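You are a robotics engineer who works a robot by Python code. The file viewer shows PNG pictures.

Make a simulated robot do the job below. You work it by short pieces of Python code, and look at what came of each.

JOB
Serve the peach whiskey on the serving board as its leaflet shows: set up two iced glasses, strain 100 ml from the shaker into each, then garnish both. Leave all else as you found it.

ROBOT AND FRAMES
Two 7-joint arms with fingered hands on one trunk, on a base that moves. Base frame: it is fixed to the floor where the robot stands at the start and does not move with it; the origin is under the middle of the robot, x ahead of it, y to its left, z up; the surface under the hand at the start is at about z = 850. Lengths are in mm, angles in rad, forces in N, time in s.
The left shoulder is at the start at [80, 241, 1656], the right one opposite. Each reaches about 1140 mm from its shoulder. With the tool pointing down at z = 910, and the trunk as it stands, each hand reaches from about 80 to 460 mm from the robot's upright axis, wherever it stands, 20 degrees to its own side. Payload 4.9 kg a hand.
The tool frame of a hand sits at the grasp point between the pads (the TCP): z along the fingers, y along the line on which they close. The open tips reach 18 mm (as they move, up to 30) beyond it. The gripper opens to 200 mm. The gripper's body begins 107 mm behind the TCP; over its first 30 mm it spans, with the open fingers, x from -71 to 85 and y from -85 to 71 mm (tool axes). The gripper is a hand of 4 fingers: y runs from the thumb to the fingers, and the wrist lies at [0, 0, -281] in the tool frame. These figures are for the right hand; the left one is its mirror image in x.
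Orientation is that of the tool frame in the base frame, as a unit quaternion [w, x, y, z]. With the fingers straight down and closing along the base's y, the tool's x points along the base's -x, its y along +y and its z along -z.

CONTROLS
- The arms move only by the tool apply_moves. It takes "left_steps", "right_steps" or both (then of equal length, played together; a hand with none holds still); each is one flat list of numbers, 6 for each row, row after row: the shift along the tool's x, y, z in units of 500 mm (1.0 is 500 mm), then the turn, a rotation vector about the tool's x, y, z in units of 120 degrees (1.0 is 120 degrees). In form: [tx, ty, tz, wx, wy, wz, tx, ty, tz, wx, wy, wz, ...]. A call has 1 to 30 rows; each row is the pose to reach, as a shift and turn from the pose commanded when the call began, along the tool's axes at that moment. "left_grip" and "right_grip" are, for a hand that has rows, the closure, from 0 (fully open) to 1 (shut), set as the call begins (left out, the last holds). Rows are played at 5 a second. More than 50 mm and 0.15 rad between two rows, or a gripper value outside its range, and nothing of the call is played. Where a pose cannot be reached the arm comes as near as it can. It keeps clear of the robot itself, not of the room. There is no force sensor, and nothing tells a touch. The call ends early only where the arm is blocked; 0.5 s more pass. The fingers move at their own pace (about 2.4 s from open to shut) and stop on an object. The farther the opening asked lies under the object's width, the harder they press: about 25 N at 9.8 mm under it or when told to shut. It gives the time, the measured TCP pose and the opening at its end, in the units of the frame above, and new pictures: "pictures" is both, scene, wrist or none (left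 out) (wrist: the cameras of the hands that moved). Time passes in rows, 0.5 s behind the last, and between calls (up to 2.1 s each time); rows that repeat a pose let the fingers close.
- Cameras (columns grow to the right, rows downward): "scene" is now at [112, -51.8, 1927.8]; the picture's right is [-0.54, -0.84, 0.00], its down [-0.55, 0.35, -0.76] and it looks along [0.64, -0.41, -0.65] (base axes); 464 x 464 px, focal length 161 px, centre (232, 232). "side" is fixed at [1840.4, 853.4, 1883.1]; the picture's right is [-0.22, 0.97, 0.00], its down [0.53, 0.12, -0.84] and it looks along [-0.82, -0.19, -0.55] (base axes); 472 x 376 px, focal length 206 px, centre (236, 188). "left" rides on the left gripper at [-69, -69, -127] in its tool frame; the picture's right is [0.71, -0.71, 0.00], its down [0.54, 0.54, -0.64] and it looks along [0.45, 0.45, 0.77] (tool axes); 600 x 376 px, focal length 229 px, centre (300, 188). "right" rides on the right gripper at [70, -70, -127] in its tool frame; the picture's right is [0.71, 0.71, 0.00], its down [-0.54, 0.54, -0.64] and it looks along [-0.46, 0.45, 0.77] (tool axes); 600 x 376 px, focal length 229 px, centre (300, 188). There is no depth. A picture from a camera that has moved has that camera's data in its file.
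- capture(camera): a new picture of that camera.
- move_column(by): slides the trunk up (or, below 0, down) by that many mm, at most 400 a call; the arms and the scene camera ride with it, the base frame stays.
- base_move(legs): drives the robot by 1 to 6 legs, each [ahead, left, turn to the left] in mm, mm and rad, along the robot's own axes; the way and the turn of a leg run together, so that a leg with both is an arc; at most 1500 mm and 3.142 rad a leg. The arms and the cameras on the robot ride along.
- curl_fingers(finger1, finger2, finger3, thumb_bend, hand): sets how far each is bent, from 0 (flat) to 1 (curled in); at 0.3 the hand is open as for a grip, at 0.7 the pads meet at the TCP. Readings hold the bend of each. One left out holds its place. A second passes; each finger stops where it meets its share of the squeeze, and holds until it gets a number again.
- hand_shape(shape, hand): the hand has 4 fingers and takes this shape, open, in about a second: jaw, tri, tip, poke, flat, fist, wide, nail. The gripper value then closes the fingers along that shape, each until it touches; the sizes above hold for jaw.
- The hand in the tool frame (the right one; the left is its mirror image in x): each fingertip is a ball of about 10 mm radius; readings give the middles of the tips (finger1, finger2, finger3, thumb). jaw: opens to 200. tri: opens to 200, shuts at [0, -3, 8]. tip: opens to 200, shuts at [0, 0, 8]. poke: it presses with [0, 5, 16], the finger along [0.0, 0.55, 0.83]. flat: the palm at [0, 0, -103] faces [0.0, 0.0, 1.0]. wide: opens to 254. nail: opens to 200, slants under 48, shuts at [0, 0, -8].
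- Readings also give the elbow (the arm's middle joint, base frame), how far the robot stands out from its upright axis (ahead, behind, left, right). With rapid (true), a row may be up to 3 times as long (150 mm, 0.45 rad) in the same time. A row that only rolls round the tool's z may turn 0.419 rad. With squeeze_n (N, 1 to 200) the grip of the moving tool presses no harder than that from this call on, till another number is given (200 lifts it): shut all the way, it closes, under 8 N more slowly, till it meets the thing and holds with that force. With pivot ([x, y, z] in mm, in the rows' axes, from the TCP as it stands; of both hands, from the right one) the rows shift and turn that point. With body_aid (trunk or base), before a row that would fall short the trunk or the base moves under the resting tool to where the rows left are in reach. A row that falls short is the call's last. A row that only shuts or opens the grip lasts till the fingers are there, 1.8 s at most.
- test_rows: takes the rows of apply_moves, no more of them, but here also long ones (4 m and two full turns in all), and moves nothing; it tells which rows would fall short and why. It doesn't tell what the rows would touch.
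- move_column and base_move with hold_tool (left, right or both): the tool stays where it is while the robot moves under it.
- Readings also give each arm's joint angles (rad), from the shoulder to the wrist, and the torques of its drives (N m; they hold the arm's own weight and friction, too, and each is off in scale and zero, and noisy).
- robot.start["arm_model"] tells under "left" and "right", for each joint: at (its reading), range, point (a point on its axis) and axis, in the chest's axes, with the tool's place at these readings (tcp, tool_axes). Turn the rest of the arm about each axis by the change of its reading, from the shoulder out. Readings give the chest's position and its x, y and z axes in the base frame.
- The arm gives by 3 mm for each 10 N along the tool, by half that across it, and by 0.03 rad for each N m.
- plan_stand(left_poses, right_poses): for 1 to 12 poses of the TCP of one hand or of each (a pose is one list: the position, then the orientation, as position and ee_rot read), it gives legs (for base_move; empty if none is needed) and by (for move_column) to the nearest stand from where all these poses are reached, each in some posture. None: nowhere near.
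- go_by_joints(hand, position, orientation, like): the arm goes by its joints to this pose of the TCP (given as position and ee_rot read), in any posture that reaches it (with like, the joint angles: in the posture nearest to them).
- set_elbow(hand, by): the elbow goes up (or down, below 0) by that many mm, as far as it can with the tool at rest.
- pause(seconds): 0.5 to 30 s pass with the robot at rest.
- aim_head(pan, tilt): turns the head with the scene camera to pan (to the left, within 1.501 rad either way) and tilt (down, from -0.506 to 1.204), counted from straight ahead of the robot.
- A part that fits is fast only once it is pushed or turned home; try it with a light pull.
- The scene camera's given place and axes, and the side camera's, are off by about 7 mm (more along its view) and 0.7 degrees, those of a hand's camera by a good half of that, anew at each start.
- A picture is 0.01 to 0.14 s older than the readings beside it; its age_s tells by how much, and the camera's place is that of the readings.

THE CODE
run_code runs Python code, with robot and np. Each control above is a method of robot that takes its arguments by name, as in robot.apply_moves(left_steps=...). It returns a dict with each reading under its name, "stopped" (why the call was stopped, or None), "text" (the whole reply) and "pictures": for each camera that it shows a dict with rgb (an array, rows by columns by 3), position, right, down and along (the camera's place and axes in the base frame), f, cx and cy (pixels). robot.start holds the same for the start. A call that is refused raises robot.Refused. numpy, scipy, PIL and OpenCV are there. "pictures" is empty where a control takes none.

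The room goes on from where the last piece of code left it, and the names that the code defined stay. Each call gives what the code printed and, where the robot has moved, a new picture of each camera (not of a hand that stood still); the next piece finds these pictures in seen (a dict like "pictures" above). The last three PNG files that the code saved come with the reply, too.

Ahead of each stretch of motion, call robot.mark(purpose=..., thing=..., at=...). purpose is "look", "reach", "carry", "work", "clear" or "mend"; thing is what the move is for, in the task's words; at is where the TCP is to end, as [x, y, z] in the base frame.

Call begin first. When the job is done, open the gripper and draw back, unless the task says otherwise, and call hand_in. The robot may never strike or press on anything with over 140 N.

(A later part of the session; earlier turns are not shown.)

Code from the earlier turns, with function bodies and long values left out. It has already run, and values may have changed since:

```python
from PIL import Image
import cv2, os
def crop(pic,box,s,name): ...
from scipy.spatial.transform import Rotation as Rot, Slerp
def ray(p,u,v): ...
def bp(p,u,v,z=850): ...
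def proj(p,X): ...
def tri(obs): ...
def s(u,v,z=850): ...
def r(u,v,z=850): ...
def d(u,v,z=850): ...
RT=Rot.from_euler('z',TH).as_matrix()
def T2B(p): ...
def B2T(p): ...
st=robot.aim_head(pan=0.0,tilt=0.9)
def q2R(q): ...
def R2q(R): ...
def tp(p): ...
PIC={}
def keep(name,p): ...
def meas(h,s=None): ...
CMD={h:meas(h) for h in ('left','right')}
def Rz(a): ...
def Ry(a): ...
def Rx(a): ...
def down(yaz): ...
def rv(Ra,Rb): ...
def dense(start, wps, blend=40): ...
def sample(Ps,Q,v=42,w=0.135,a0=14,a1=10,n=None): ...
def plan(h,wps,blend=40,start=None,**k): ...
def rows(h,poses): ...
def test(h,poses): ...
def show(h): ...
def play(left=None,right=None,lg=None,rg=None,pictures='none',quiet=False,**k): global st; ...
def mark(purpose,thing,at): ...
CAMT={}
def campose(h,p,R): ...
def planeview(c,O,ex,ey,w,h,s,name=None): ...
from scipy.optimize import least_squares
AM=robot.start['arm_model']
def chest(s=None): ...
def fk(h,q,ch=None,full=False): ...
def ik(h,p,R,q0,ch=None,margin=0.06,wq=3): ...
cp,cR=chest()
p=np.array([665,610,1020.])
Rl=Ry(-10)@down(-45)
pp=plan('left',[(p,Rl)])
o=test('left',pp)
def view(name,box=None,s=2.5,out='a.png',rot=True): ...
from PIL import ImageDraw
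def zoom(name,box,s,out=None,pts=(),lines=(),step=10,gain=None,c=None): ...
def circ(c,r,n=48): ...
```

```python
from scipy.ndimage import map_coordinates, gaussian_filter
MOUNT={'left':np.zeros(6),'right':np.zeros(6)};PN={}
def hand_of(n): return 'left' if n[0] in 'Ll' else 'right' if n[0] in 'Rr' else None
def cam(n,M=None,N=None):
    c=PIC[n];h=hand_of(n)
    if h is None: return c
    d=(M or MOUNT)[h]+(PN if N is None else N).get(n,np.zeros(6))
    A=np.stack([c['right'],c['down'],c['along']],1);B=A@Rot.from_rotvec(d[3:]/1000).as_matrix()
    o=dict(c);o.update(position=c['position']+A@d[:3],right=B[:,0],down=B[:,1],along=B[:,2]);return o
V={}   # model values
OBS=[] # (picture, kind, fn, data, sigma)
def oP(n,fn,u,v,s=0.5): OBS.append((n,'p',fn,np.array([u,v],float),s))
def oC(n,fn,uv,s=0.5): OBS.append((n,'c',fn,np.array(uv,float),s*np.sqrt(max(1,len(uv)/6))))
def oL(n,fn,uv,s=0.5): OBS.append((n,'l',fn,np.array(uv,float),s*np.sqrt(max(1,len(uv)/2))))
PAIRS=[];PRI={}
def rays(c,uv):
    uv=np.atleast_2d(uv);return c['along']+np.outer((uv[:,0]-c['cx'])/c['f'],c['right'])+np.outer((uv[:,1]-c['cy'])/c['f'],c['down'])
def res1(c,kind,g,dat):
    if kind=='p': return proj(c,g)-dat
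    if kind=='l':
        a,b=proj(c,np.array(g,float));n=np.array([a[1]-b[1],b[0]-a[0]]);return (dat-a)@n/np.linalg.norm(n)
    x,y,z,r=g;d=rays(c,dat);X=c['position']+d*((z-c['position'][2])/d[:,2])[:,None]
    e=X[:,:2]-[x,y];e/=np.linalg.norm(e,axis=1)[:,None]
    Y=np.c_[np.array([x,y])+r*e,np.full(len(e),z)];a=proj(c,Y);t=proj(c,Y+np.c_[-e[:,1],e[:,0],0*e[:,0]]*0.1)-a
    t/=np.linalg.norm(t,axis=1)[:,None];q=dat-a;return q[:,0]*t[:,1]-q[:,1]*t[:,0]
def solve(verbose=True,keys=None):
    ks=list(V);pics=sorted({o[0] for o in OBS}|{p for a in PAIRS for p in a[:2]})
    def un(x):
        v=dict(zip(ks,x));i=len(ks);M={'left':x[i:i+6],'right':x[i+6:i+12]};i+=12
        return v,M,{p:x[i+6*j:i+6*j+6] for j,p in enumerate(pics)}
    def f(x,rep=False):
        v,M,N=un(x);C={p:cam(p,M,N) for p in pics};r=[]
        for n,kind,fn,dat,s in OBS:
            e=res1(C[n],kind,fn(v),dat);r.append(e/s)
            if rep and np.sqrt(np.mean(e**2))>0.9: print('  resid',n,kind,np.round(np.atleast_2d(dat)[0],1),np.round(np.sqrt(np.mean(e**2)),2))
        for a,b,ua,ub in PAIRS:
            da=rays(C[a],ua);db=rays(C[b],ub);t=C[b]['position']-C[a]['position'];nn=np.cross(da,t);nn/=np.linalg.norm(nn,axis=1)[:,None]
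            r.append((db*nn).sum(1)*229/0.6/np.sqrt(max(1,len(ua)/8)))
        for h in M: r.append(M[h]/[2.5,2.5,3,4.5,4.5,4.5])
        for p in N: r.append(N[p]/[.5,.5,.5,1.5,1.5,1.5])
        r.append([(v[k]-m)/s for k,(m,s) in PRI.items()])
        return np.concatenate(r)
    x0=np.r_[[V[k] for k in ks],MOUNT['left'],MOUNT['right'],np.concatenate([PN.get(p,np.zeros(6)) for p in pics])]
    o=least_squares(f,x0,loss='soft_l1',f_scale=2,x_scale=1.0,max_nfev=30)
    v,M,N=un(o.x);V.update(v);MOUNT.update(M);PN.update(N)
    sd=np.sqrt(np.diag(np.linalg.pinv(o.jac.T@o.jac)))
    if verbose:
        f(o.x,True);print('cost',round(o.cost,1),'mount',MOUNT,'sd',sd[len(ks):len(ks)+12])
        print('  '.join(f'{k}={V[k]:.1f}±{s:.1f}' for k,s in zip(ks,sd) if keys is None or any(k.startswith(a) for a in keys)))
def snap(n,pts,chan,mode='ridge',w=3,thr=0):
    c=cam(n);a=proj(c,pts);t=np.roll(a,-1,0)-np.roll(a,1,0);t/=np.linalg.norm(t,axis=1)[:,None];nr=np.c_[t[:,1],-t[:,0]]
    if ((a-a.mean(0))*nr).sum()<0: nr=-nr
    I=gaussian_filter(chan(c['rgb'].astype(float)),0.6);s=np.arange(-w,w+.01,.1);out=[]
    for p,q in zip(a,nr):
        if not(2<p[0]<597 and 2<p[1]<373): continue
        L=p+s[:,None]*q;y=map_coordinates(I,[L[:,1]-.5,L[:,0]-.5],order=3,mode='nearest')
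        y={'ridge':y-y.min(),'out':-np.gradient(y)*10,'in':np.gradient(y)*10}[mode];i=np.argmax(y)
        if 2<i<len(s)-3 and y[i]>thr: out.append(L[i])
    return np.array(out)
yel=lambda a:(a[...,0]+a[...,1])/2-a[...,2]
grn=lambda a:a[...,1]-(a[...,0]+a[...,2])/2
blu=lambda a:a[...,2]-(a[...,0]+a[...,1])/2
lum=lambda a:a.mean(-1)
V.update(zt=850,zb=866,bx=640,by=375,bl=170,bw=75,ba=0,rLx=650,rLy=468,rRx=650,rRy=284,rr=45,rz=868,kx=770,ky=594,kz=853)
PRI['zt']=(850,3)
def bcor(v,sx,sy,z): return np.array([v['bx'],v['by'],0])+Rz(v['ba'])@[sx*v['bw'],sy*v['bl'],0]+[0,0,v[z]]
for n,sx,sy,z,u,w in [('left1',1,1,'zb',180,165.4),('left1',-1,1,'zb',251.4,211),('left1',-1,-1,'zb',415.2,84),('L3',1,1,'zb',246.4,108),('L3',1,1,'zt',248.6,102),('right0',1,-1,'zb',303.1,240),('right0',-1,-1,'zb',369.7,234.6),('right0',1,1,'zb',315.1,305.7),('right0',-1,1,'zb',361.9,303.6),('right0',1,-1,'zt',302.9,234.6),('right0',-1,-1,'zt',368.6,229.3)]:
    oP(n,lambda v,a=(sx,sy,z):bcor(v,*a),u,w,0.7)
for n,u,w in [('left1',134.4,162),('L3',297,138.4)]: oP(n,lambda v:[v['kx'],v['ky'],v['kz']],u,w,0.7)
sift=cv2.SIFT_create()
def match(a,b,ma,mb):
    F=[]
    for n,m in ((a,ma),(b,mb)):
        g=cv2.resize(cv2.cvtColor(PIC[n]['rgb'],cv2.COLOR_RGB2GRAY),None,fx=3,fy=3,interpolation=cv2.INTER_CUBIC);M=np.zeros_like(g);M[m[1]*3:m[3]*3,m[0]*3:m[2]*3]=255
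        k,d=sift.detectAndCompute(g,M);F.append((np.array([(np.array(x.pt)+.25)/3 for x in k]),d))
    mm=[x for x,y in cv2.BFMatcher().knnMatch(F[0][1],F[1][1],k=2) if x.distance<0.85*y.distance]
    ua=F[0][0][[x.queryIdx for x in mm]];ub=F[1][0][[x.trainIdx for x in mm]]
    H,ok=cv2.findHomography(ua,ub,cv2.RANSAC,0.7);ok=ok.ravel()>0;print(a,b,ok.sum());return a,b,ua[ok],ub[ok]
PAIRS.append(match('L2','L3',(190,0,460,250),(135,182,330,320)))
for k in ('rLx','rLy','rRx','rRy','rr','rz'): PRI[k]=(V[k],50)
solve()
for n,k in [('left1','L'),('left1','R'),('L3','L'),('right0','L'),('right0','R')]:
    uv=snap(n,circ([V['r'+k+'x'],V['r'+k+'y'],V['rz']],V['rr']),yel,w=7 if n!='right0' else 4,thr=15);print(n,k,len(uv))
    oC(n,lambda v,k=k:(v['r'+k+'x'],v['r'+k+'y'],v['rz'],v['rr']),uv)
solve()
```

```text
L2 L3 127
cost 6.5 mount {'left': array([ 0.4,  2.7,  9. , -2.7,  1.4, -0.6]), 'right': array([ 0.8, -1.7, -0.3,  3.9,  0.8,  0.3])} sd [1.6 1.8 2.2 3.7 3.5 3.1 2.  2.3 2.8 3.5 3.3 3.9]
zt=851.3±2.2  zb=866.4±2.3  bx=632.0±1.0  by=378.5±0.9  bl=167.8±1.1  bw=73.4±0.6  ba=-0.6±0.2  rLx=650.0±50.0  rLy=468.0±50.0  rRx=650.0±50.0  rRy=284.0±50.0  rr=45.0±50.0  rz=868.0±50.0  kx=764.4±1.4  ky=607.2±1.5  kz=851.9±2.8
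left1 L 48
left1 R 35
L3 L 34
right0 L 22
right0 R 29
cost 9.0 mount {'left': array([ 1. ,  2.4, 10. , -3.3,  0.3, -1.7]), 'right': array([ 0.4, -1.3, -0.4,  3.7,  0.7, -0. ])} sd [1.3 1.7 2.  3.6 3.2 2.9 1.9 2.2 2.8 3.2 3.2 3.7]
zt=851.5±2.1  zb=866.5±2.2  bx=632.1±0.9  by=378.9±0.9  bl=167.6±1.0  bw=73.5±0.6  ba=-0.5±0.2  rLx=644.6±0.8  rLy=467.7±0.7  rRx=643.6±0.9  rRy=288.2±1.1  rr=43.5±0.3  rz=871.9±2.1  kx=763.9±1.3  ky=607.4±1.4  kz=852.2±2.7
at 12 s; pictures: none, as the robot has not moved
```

```python
import inspect
_src_sig=[2.5,2.5,6,4.5,4.5,4.5]
def solve(verbose=True,keys=None):
    ks=list(V);pics=sorted({o[0] for o in OBS}|{p for a in PAIRS for p in a[:2]})
    def un(x):
        v=dict(zip(ks,x));i=len(ks);M={'left':x[i:i+6],'right':x[i+6:i+12]};i+=12
        return v,M,{p:x[i+6*j:i+6*j+6] for j,p in enumerate(pics)}
    def f(x,rep=False):
        v,M,N=un(x);C={p:cam(p,M,N) for p in pics};r=[]
        for n,kind,fn,dat,s in OBS:
            e=res1(C[n],kind,fn(v),dat);r.append(e/s)
            if rep and np.sqrt(np.mean(e**2))>0.9: print('  resid',n,kind,np.round(np.atleast_2d(dat)[0],1),np.round(np.sqrt(np.mean(e**2)),2))
        for a,b,ua,ub in PAIRS:
            da=rays(C[a],ua);db=rays(C[b],ub);t=C[b]['position']-C[a]['position'];nn=np.cross(da,t);nn/=np.linalg.norm(nn,axis=1)[:,None]
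            r.append((db*nn).sum(1)*229/0.6/np.sqrt(max(1,len(ua)/8)))
        for h in M: r.append(M[h]/_src_sig)
        for p in N: r.append(N[p]/([.5,.5,.5,1.5,1.5,1.5] if 'tool' not in p else [.01]*6))
        r.append([(v[k]-m)/s for k,(m,s) in PRI.items()])
        return np.concatenate(r)
    x0=np.r_[[V[k] for k in ks],MOUNT['left'],MOUNT['right'],np.concatenate([PN.get(p,np.zeros(6)) for p in pics])]
    o=least_squares(f,x0,loss='soft_l1',f_scale=2,x_scale=1.0,max_nfev=20)
    v,M,N=un(o.x);V.update(v);MOUNT.update(M);PN.update(N)
    sd=np.sqrt(np.diag(np.linalg.pinv(o.jac.T@o.jac)))
    if verbose:
        f(o.x,True);print('cost',round(o.cost,1),'mount',MOUNT,'sd',sd[len(ks):len(ks)+12])
        print('  '.join(f'{k}={V[k]:.1f}±{s:.1f}' for k,s in zip(ks,sd) if keys is None or any(k.startswith(a) for a in keys)))
def px(o,s,L): return np.array(L,float)/s+o
V.update(cgx=690,cgy=660,cbx=590,cby=660,cz=885,cr=38,cri=30,g1x=785,g1y=665,g1z=990,g1r=28)
o=(110,0)
oC('L3',lambda v:(v['cgx'],v['cgy'],v['cz'],v['cri']),px(o,5,[(1200,362),(1290,400),(1311,465),(1272,555),(1200,602),(1130,613),(1060,578),(1035,500),(1070,420),(1130,375)]))
oC('L3',lambda v:(v['cgx'],v['cgy'],v['cz'],v['cr']),px(o,5,[(1346,460),(1310,560),(1230,626),(1140,644),(1050,615),(999,510),(1030,415),(1110,342),(1200,318),(1290,345)]))
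oC('L3',lambda v:(v['cbx'],v['cby'],v['cz'],v['cri']),px(o,5,[(1080,25),(1140,128),(1225,158),(1320,122),(1400,50),(1425,5)]))
oC('L3',lambda v:(v['cbx'],v['cby'],v['cz'],v['cr']),px(o,5,[(1040,70),(1100,162),(1220,208),(1330,175),(1420,95),(1470,15)]))
oC('left1',lambda v:(v['cgx'],v['cgy'],v['cz'],v['cr']),px(o,5,[(113,1000),(135,1050),(190,1090),(260,1106),(320,1094),(349,1050),(300,990),(200,957)]),0.7)
oC('left1',lambda v:(v['cbx'],v['cby'],v['cz'],v['cr']),px(o,5,[(367,1135),(385,1172),(425,1198),(400,1100),(460,1092)]),0.7)
oC('left1',lambda v:(v['cgx'],v['cgy'],v['cz'],v['cri']),px(o,5,[(139,1015),(160,1052),(205,1080),(260,1092),(305,1078)]),0.7)
oC('L3',lambda v:(v['g1x'],v['g1y'],v['g1z'],v['g1r']),px(o,5,[(1114,1168),(1135,1132),(1200,1107),(1270,1100),(1335,1113),(1362,1132),(1140,1205),(1190,1221),(1270,1219)]))
oC('L3',lambda v:(v['g1x'],v['g1y'],v['zt']+1,v['g1r']),px(o,5,[(1073,765),(1095,730),(1130,705),(1185,695),(1230,708),(1255,735)]),1)
solve()
ims=[zoom(n,b,7) for n in ('L3','right1') for b in ((40,0,170,150),(430,0,560,150))]
W=Image.new('RGB',(1820,2100))
for i,im in enumerate(ims): W.paste(im,((i%2)*910,(i//2)*1050))
W.save('a.png')
ims=[zoom(n,b,8) for n in ('L3','right1') for b in ((170,220,250,330),(350,220,430,330))]
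W=Image.new('RGB',(1280,1760))
for i,im in enumerate(ims): W.paste(im,((i%2)*640,(i//2)*880))
W.save('b.png')
```

```text
cost 16.2 mount {'left': array([ 0.6,  1.4, 11.3, -4.1,  0.2, -2.1]), 'right': array([ 0.3, -0.9,  0.8,  4. ,  0.5, -0.1])} sd [1.3 1.7 2.1 3.2 2.9 2.7 1.9 2.2 4.6 3.5 3.2 3.7]
zt=850.9±2.1  zb=865.9±2.2  bx=632.5±1.0  by=379.2±0.8  bl=167.2±1.1  bw=73.4±0.7  ba=-0.5±0.2  rLx=644.9±0.9  rLy=467.8±0.7  rRx=644.0±1.0  rRy=288.8±1.1  rr=43.4±0.3  rz=871.3±2.0  kx=763.9±1.3  ky=607.0±1.4  kz=851.7±2.6  cgx=694.1±1.1  cgy=662.9±1.5  cbx=593.7±1.2  cby=662.8±1.6  cz=869.5±2.3  cr=40.1±0.4  cri=31.6±0.3  g1x=794.2±2.1  g1y=678.7±1.5  g1z=989.5±2.1  g1r=29.1±0.5
at 12 s; pictures: b.png
```

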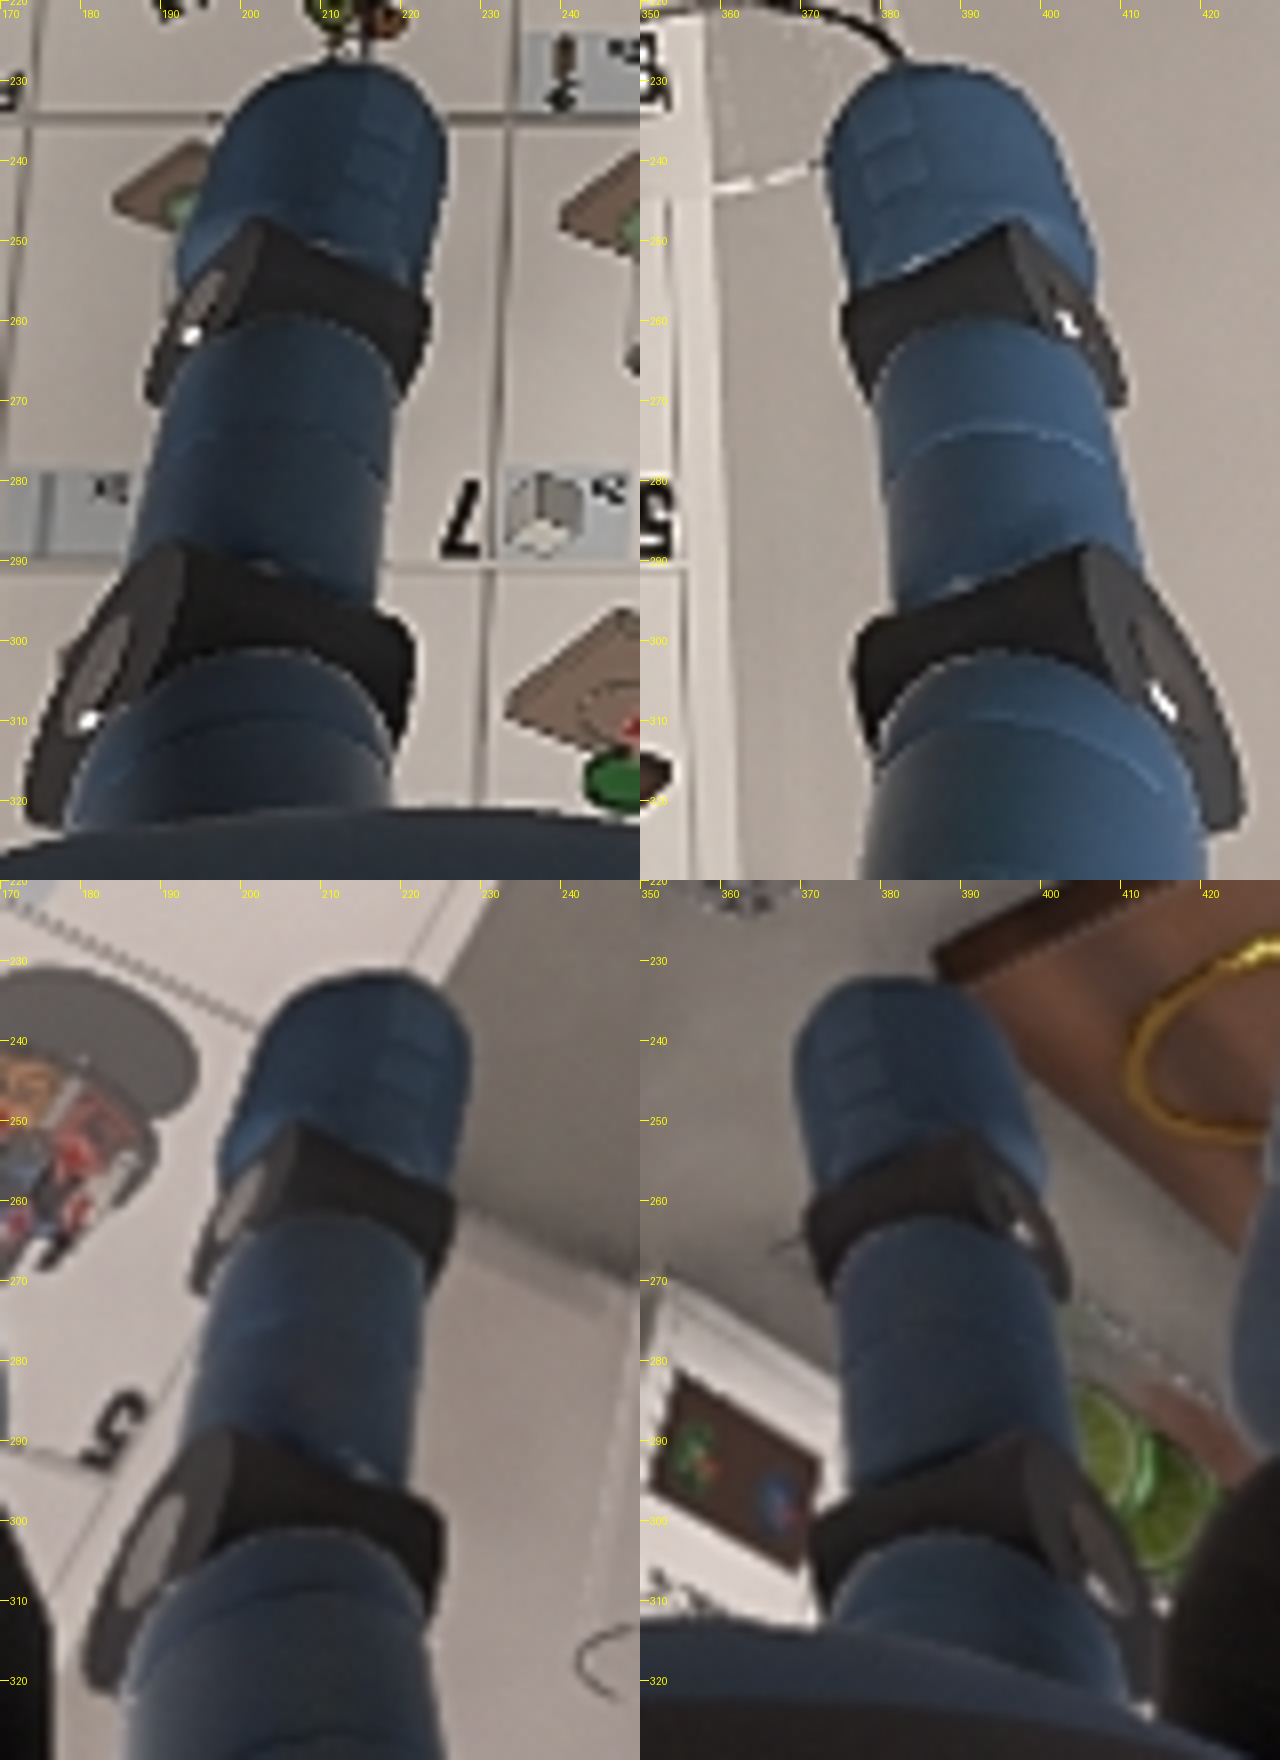

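View /workdir/runs/start0/a.png

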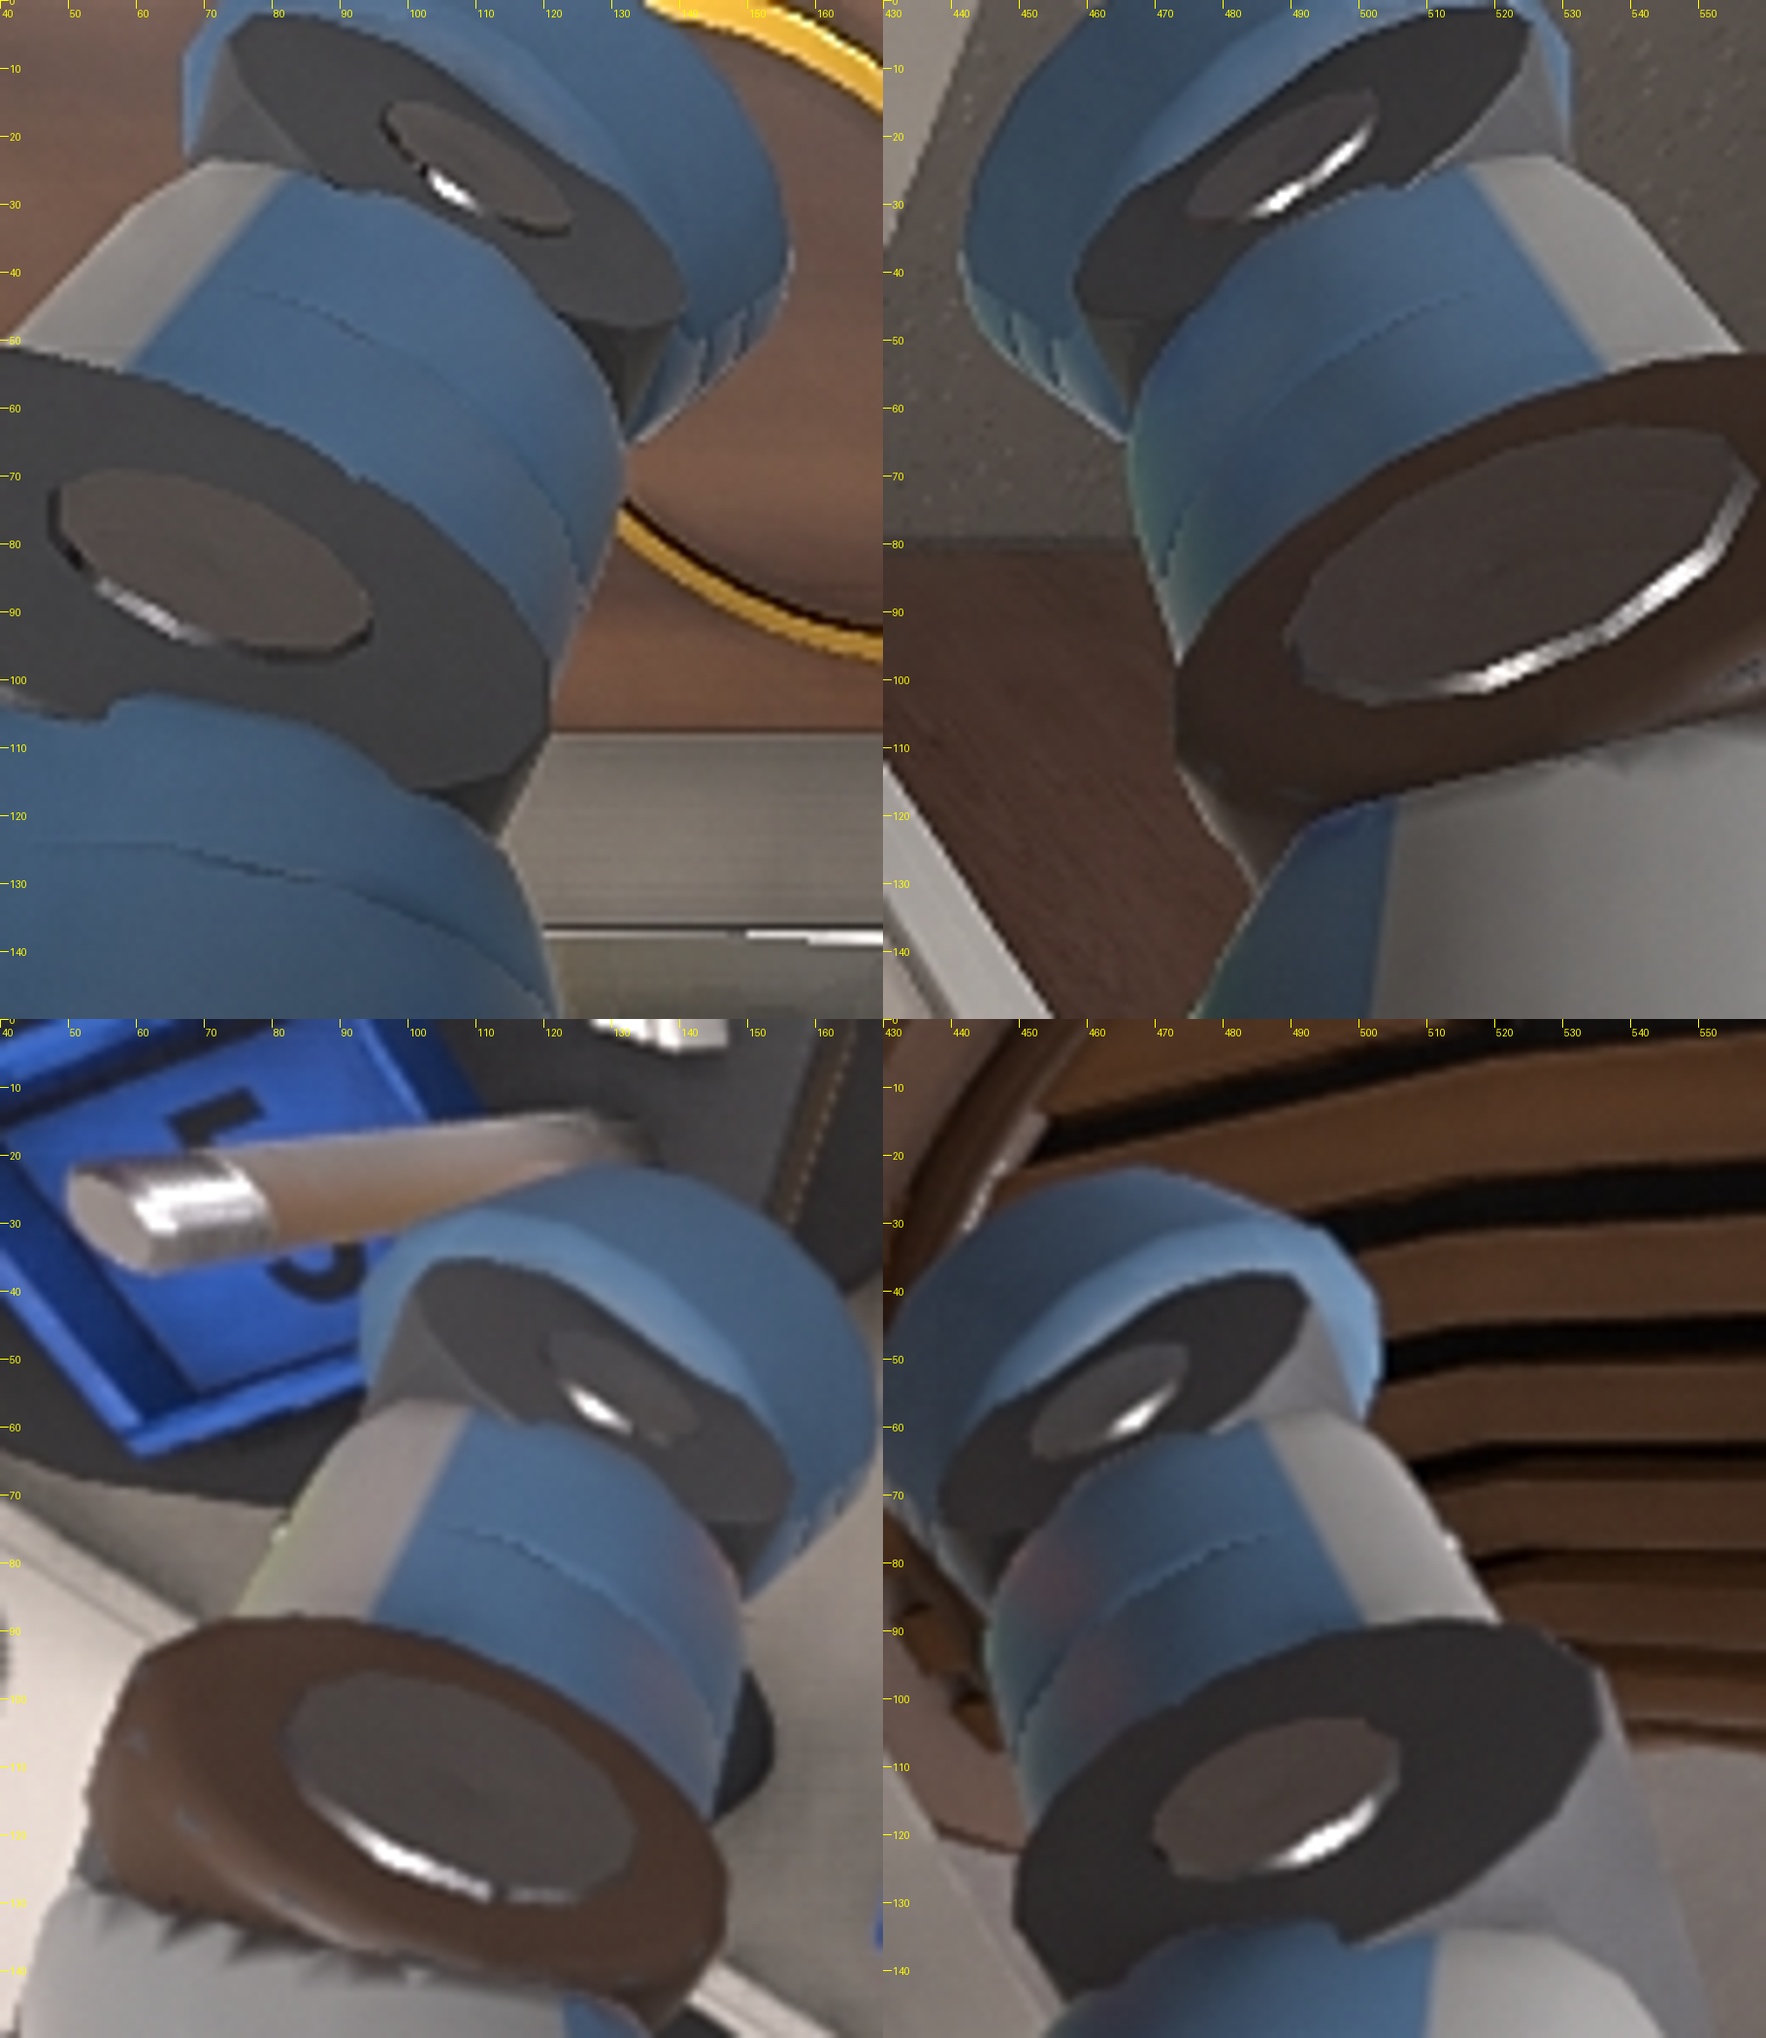

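```python
for n,h in (('Ltool','left'),('Rtool','right')):
    PIC[n]=campose(h,np.zeros(3),np.eye(3))
V.update(dr=105,dz=-15,dw=12,mr=95,mz=-45,mw=13,rdif=-0.5);PRI['rdif']=(-0.6,0.8)
def cap(v,h,dirn,j):
    d=np.array(dirn+[0.]);side=np.array([-d[1],d[0],0]);side*=np.sign(side@CAMT[h][0])
    return d*(v[j+'r']+(v['rdif'] if h=='right' else 0))+side*v[j+'w']+[0,0,v[j+'z']]
for n,h,L in (('Ltool','left',[([-1,0],(110.7,23.9),(71.6,82.4)),([0,-1],(488.3,22.2),None),([0,1],(195.6,257.2),(182.5,302.5)),([1,0],(402.5,258.8),(414.6,303.5))]),
              ('Rtool','right',[([0,-1],(131.4,53.8),None),([1,0],(463.4,55.7),(487.7,114.3)),([-1,0],(199.4,260),(188.8,303.5)),([0,1],(396.5,261.6),(406.9,305))])):
    for dirn,a,b in L:
        oP(n,lambda v,x=(h,dirn,'d'):cap(v,*x),*a,0.7)
        if b: oP(n,lambda v,x=(h,dirn,'m'):cap(v,*x),*b,0.7)
solve()
```

```text
resid Ltool p [488.3  22.2] 1.21
  resid Ltool p [402.5 258.8] 0.98
cost 30.0 mount {'left': array([-0.2,  1.6, 10.6, -6.8,  0.2, -2.5]), 'right': array([ 2.7, -2.2,  1. ,  2.1, -1.9, -3.4])} sd [0.4 1.5 1.4 2.3 2.2 1.5 0.4 1.4 1.7 2.  2.3 1.7]
zt=851.7±2.1  zb=867.0±2.1  bx=632.3±0.7  by=379.0±0.8  bl=167.1±0.7  bw=73.3±0.5  ba=-0.5±0.2  rLx=644.8±0.7  rLy=467.5±0.7  rRx=643.9±0.7  rRy=288.8±0.8  rr=43.3±0.2  rz=872.3±2.0  kx=763.5±1.2  ky=606.5±1.2  kz=853.0±2.6  cgx=693.7±0.9  cgy=662.3±0.8  cbx=593.5±0.9  cby=662.1±0.8  cz=870.9±2.3  cr=40.0±0.3  cri=31.5±0.3  g1x=794.3±1.9  g1y=678.3±1.0  g1z=990.2±1.9  g1r=29.2±0.5  dr=105.4±1.0  dz=-17.7±2.2  dw=9.5±0.3  mr=92.0±0.9  mz=-56.7±2.0  mw=10.3±0.3  rdif=-0.7±0.7
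at 12 s; pictures: none, as the robot has not moved
```

```python
RL=down(-45)
p=np.array([V['cbx'],V['cby'],925.])
pp=plan('left',[(p+[10,-8,35],RL),(p,RL)]);o=test('left',pp);print(len(pp))
def tips(h):
    p,R=meas(h);t=np.array(st[h+'_fingertips']);print(h,'tips tool',t.tolist(),'bend',st[h+'_bend']);return p+t@R.T
def grab(n,h=None):
    h=h or hand_of(n);c=st['pictures'].get(h) or robot.capture(camera=h)
    if 'pictures' in c: c=c['pictures'][h]
    keep(n,c);PIC[n]['st']={k:v for k,v in st.items() if k!='pictures'};return PIC[n]
if 'every row' in o['text']:
    mark('reach','blue coaster',p)
    play(left=pp,lg=0.48,pictures='wrist');grab('L4');print(tips('left'))
    zoom('L4',(150,20,450,300),4.5,'a.png',lines=[circ([V['cbx'],V['cby'],V['cz']],V['cr']),circ([V['cgx'],V['cgy'],V['cz']],V['cr']),circ([V['g1x'],V['g1y'],V['zt']],V['g1r'])],c=cam('L4'))
```

```text
every row is in reach
left fingertips at the last pose, as now bent (base frame): [[765.0, 151.0, 917.0], [889.0, 56.0, 916.0], [984.0, 179.0, 916.0], [860.0, 274.0, 916.0]]
6
left at [592.6 664.9 924.9] err [-0.9  2.8 -0.1] rot err(deg) [-0.2 -0.1 -0.1] open 114.6 jaw q [0.08, -0.22, 0.1, 1.88, 0.03, -1.66, -0.97] elbow [ 182.8  589.3 1210.5] t 13.7
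left tips tool [[-63.7, -0.4, 7.9], [-0.1, 63.8, 8.2], [64.0, 0.0, 7.1], [-0.4, -71.0, 7.7]] bend [0.48, 0.48, 0.48, 0.46]
[[547.2 620.2 917.1]
 [637.6 619.6 916.9]
 [638.  710.  917.7]
 [542.3 714.9 916.9]]
at 14 s; pictures: scene, left, side, a.png
```

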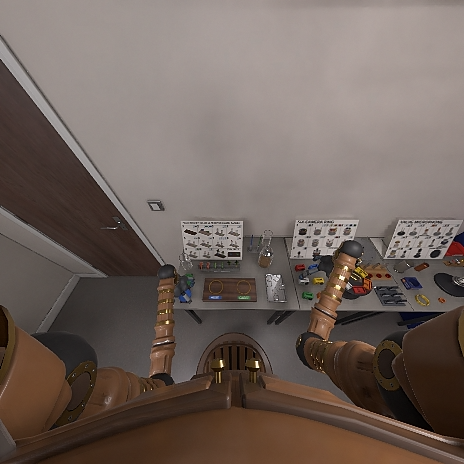

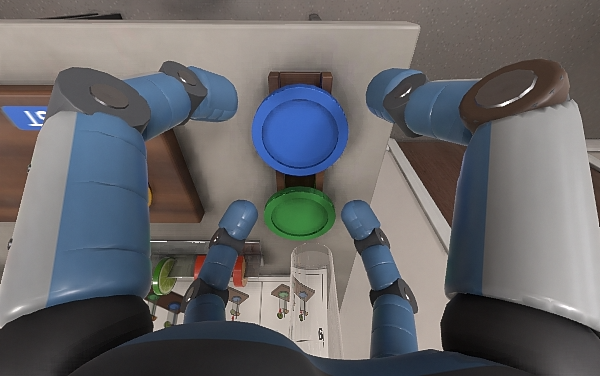

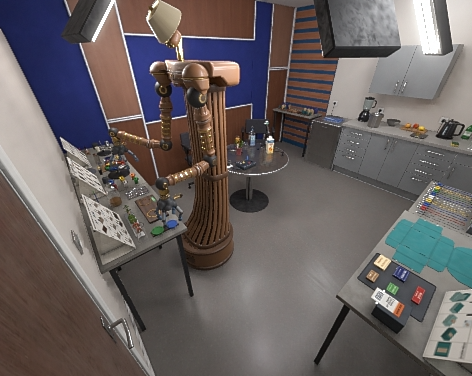

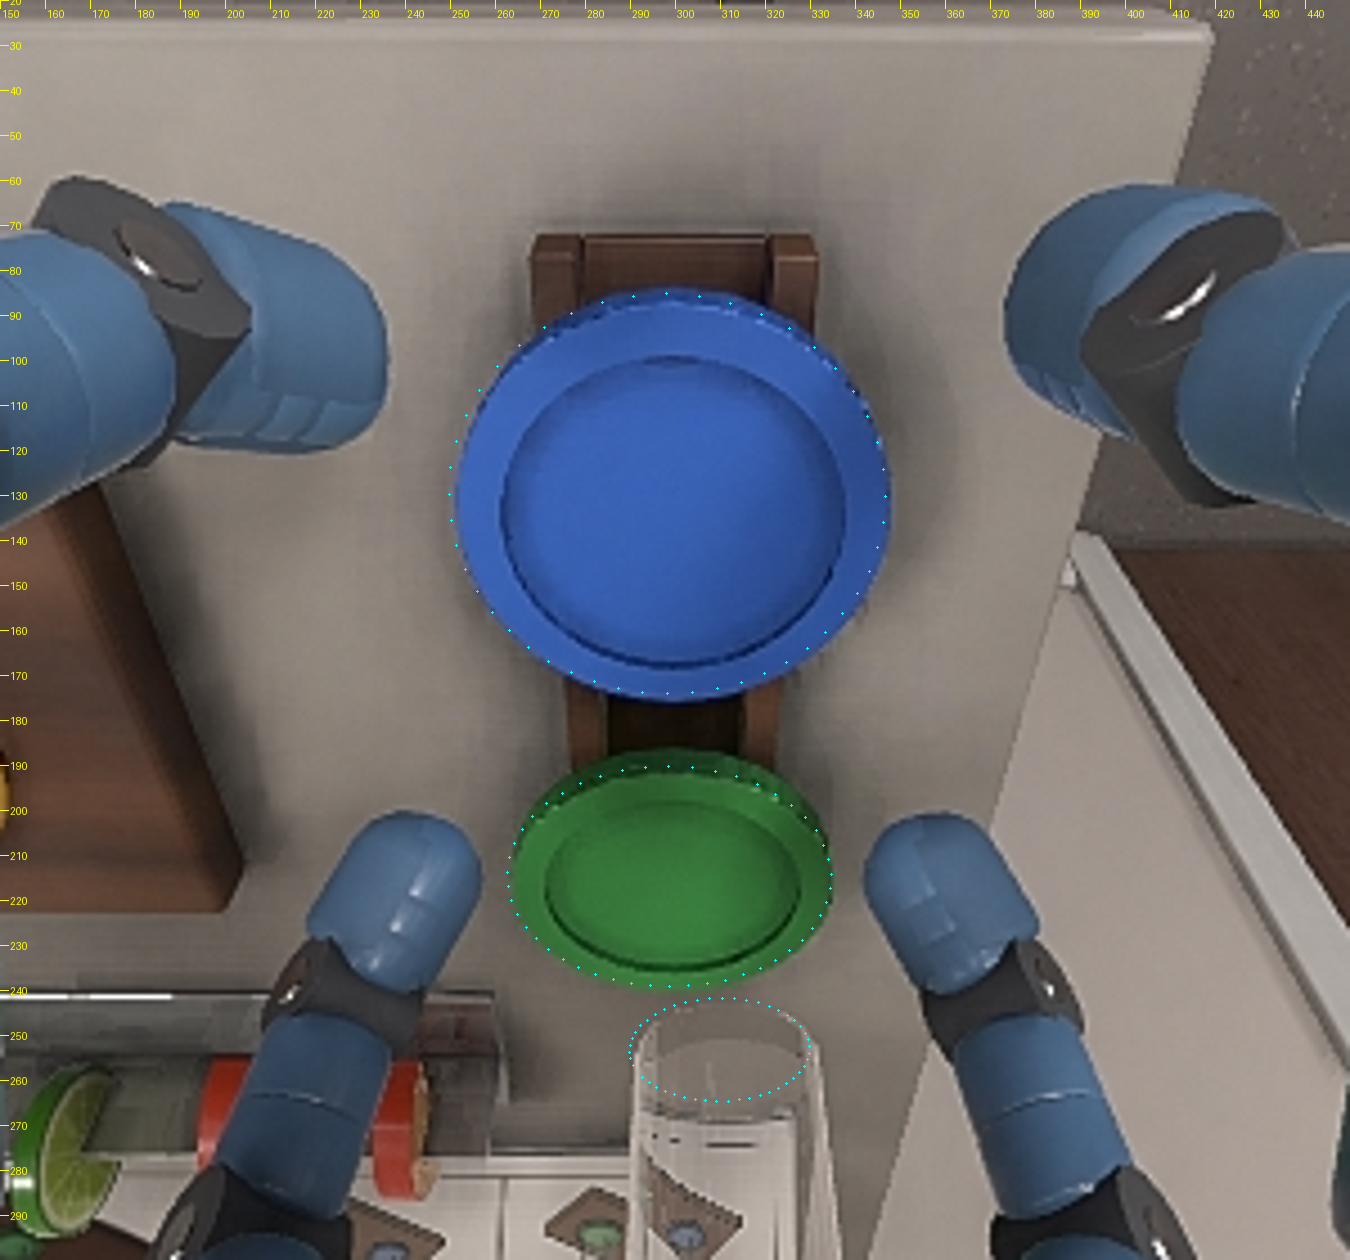

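```python
o=(150,20)
oC('L4',lambda v:(v['cbx'],v['cby'],v['cz'],v['cr']),px(o,4.5,[(454,500),(475,590),(540,660),(672,703),(800,662),(868,590),(892,500),(865,405),(485,400),(670,301)]))
oC('L4',lambda v:(v['cbx'],v['cby'],v['cz'],v['cri']),px(o,4.5,[(500,510),(520,585),(580,645),(672,670),(765,645),(828,585),(847,510),(800,405),(672,355),(545,405)]))
oC('L4',lambda v:(v['cgx'],v['cgy'],v['cz'],v['cr']),px(o,4.5,[(510,880),(540,945),(600,980),(672,992),(745,980),(805,945),(833,880),(670,770)]))
oC('L4',lambda v:(v['cgx'],v['cgy'],v['cz'],v['cri']),px(o,4.5,[(544,890),(580,947),(672,973),(765,947),(801,890),(672,801)]))
V['cz0']=862
oC('L4',lambda v:(v['cgx'],v['cgy'],v['cz0'],v['cr']),px(o,4.5,[(670,748),(590,764),(750,764),(535,805),(806,805)]))
oC('L4',lambda v:(v['cbx'],v['cby'],v['cz0'],v['cr']),px(o,4.5,[(672,287),(590,303),(760,305)]))
oP('L4',lambda v:bcor(v,1,1,'zb'),*px(o,4.5,(225,913)),0.7);oP('L4',lambda v:bcor(v,1,1,'zt'),*px(o,4.5,(244,862)),0.7)
oP('L4',lambda v:[v['kx'],v['ky'],v['kz']],*px(o,4.5,(495,997)),0.7)
solve()
print(robot.capture(camera='left').keys())
```

```text
resid Ltool p [488.3  22.2] 1.06
  resid Ltool p [402.5 258.8] 1.1
cost 39.0 mount {'left': array([-0.1,  1.3, 11.1, -7.7, -0.9, -2.4]), 'right': array([ 2.7, -2.5,  1.5,  1.3, -2. , -3.3])} sd [0.4 1.3 1.3 2.  2.  1.4 0.4 1.3 1.6 1.9 2.3 1.7]
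zt=850.7±1.9  zb=867.1±1.9  bx=632.5±0.7  by=379.7±0.7  bl=166.9±0.6  bw=73.3±0.5  ba=-0.5±0.2  rLx=645.0±0.6  rLy=468.2±0.6  rRx=644.0±0.6  rRy=289.3±0.8  rr=43.3±0.2  rz=872.3±1.9  kx=764.0±1.2  ky=607.5±0.9  kz=852.4±2.2  cgx=693.9±0.8  cgy=662.3±0.6  cbx=594.0±0.7  cby=662.5±0.5  cz=871.8±2.0  cr=39.9±0.2  cri=31.6±0.2  g1x=796.0±1.7  g1y=678.8±0.8  g1z=989.6±1.8  g1r=29.4±0.5  dr=105.2±0.9  dz=-17.5±2.0  dw=9.5±0.3  mr=91.9±0.8  mz=-56.3±1.8  mw=10.4±0.3  rdif=-0.7±0.7  cz0=863.9±2.1
dict_keys(['stopped', 'text', 'taken', 'pictures'])
at 14 s; pictures: none, as the robot has not moved
```

```python
def sync(h): CMD[h]=meas(h)
def hold(h,n=1): return [CMD[h]]*n
sync('left')
p=np.array([V['cbx'],V['cby'],879.])
mark('reach','blue coaster',p)
play(left=plan('left',[(p,RL)],a1=6));print(tips('left'))
play(left=hold('left'),lg=1.0,squeeze_n=8,pictures='wrist');print(tips('left'));grab('L5')
zoom('L5',(180,80,420,300),5,'a.png',lines=[circ([V['cbx'],V['cby'],V['cz']],V['cr']),circ([V['cgx'],V['cgy'],V['cz']],V['cr'])],c=cam('L5'))
```

```text
left at [594.2 661.  879.2] err [ 0.3 -1.5  0.2] rot err(deg) [ 0.2  0.1 -0.1] open 103.4 jaw q [0.07, -0.21, 0.09, 1.76, 0.01, -1.55, -0.95] elbow [ 187.8  590.1 1209.4] t 15.1
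left tips tool [[-61.4, -0.3, 7.9], [0.3, 60.7, 8.1], [60.9, -0.1, 8.2], [0.1, -61.6, 7.8]] bend [0.49, 0.49, 0.49, 0.49]
[[550.5 617.9 871.2]
 [637.3 618.2 870.9]
 [637.3 704.  871.1]
 [550.8 704.7 871.6]]
left at [594.3 661.  879.1] err [ 0.4 -1.4  0.1] rot err(deg) [ 0.2  0.1 -0. ] open 76.3 jaw q [0.07, -0.21, 0.09, 1.76, 0.01, -1.55, -0.95] elbow [ 187.8  590.1 1209.4] t 16.7
left tips tool [[-46.9, 0.3, 8.0], [-0.1, 46.9, 7.6], [47.7, 0.1, 8.6], [-0.1, -47.8, 8.7]] bend [0.55, 0.55, 0.55, 0.54]
[[561.3 627.7 871. ]
 [627.4 627.8 871.3]
 [628.1 694.7 870.6]
 [560.4 694.8 870.6]]
at 17 s; pictures: scene, left, side, a.png
```

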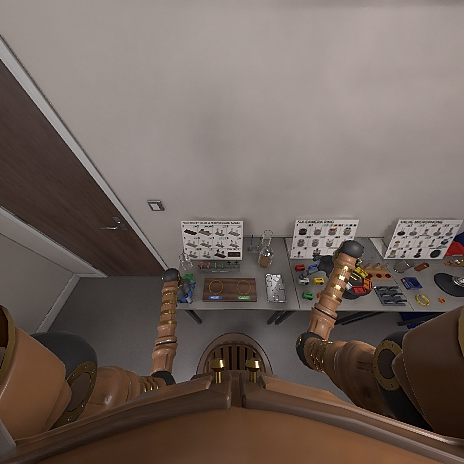

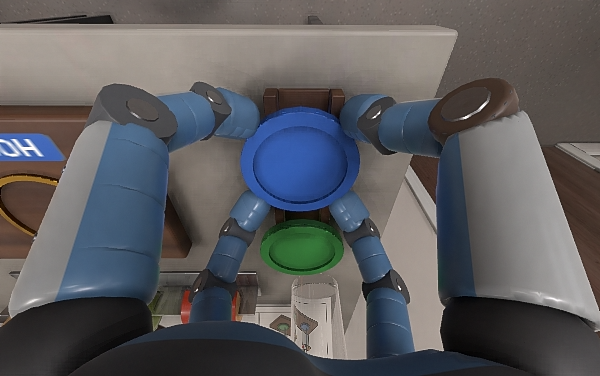

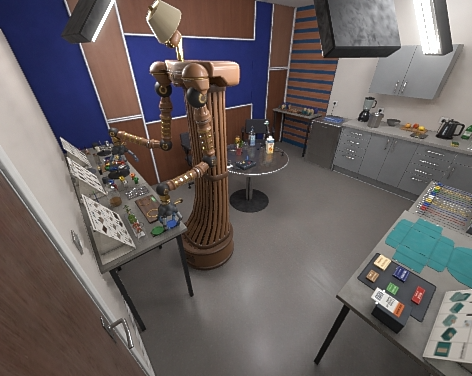

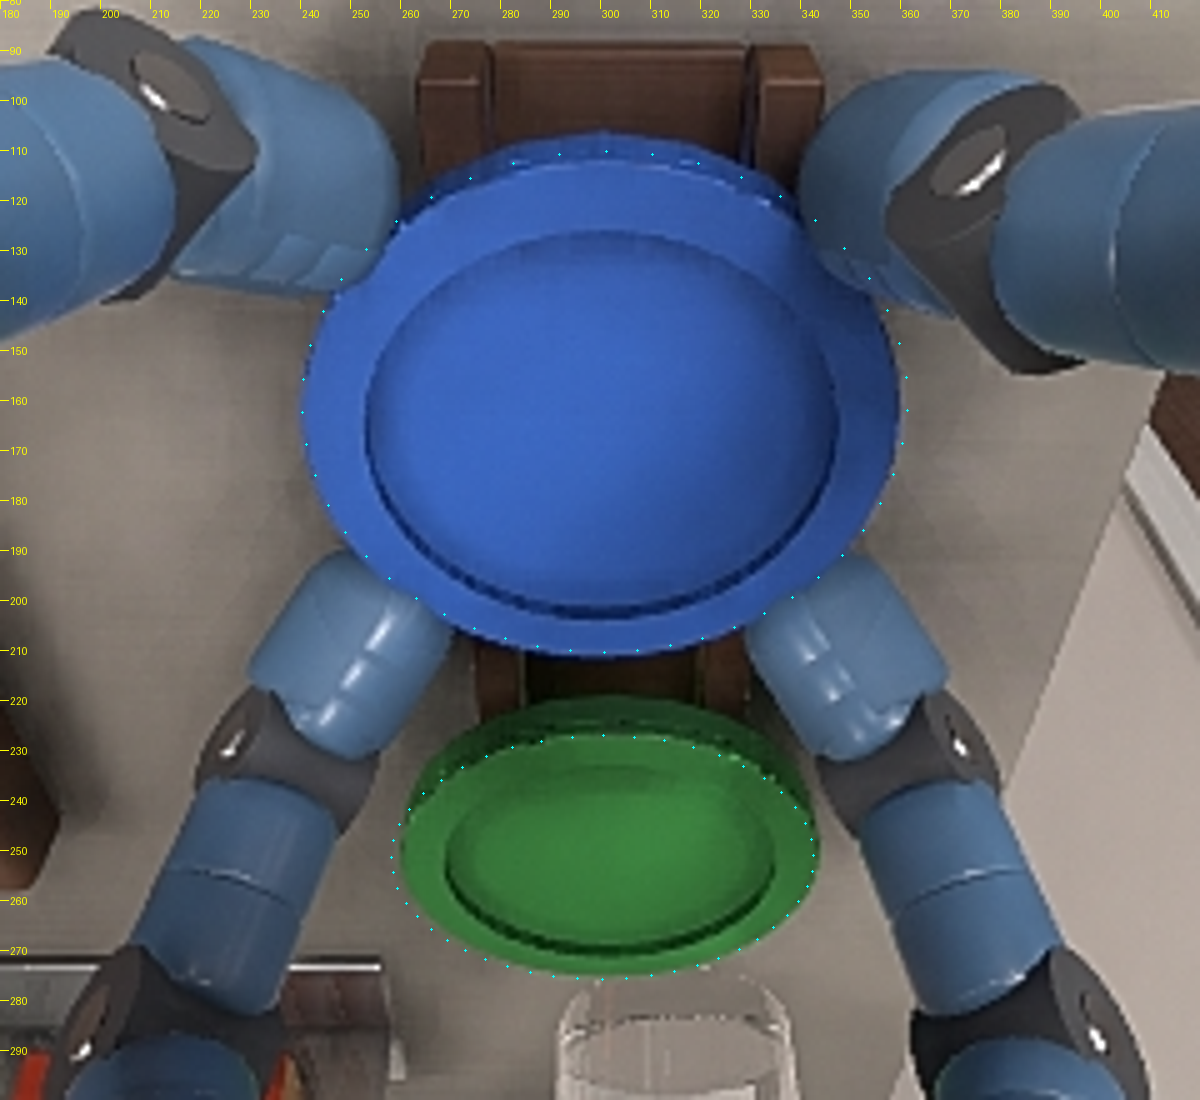

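```python
p0=CMD['left'][0];p=np.array([V['rLx'],V['rLy'],900.])
mark('carry','blue coaster',[V['rLx'],V['rLy'],886])
play(left=plan('left',[(p0+[0,0,50],RL),(p+[0,0,28],RL),(p,RL)],blend=25),pictures='wrist');print(tips('left'));grab('L6')
zoom('L6',(180,80,420,300),5,'a.png',lines=[circ([V['rLx'],V['rLy'],V['rz']],V['rr'])],c=cam('L6'))
```

```text
left at [645.8 466.6 899.2] err [ 0.8 -1.6 -0.8] rot err(deg) [ 0.3  0.2 -0. ] open 76.4 jaw q [-0.1, -0.07, -0.19, 1.68, -0.02, -1.61, -0.5] elbow [ 248.9  581.3 1207.1] t 19.1
left tips tool [[-46.9, 0.3, 8.0], [-0.1, 46.9, 7.6], [47.1, -0.8, 8.1], [-0.1, -47.8, 8.7]] bend [0.55, 0.55, 0.55, 0.54]
[[612.8 433.2 891.2]
 [678.9 433.4 891.3]
 [678.6 500.5 891.1]
 [611.9 500.4 890.8]]
at 19 s; pictures: scene, left, side, a.png
```

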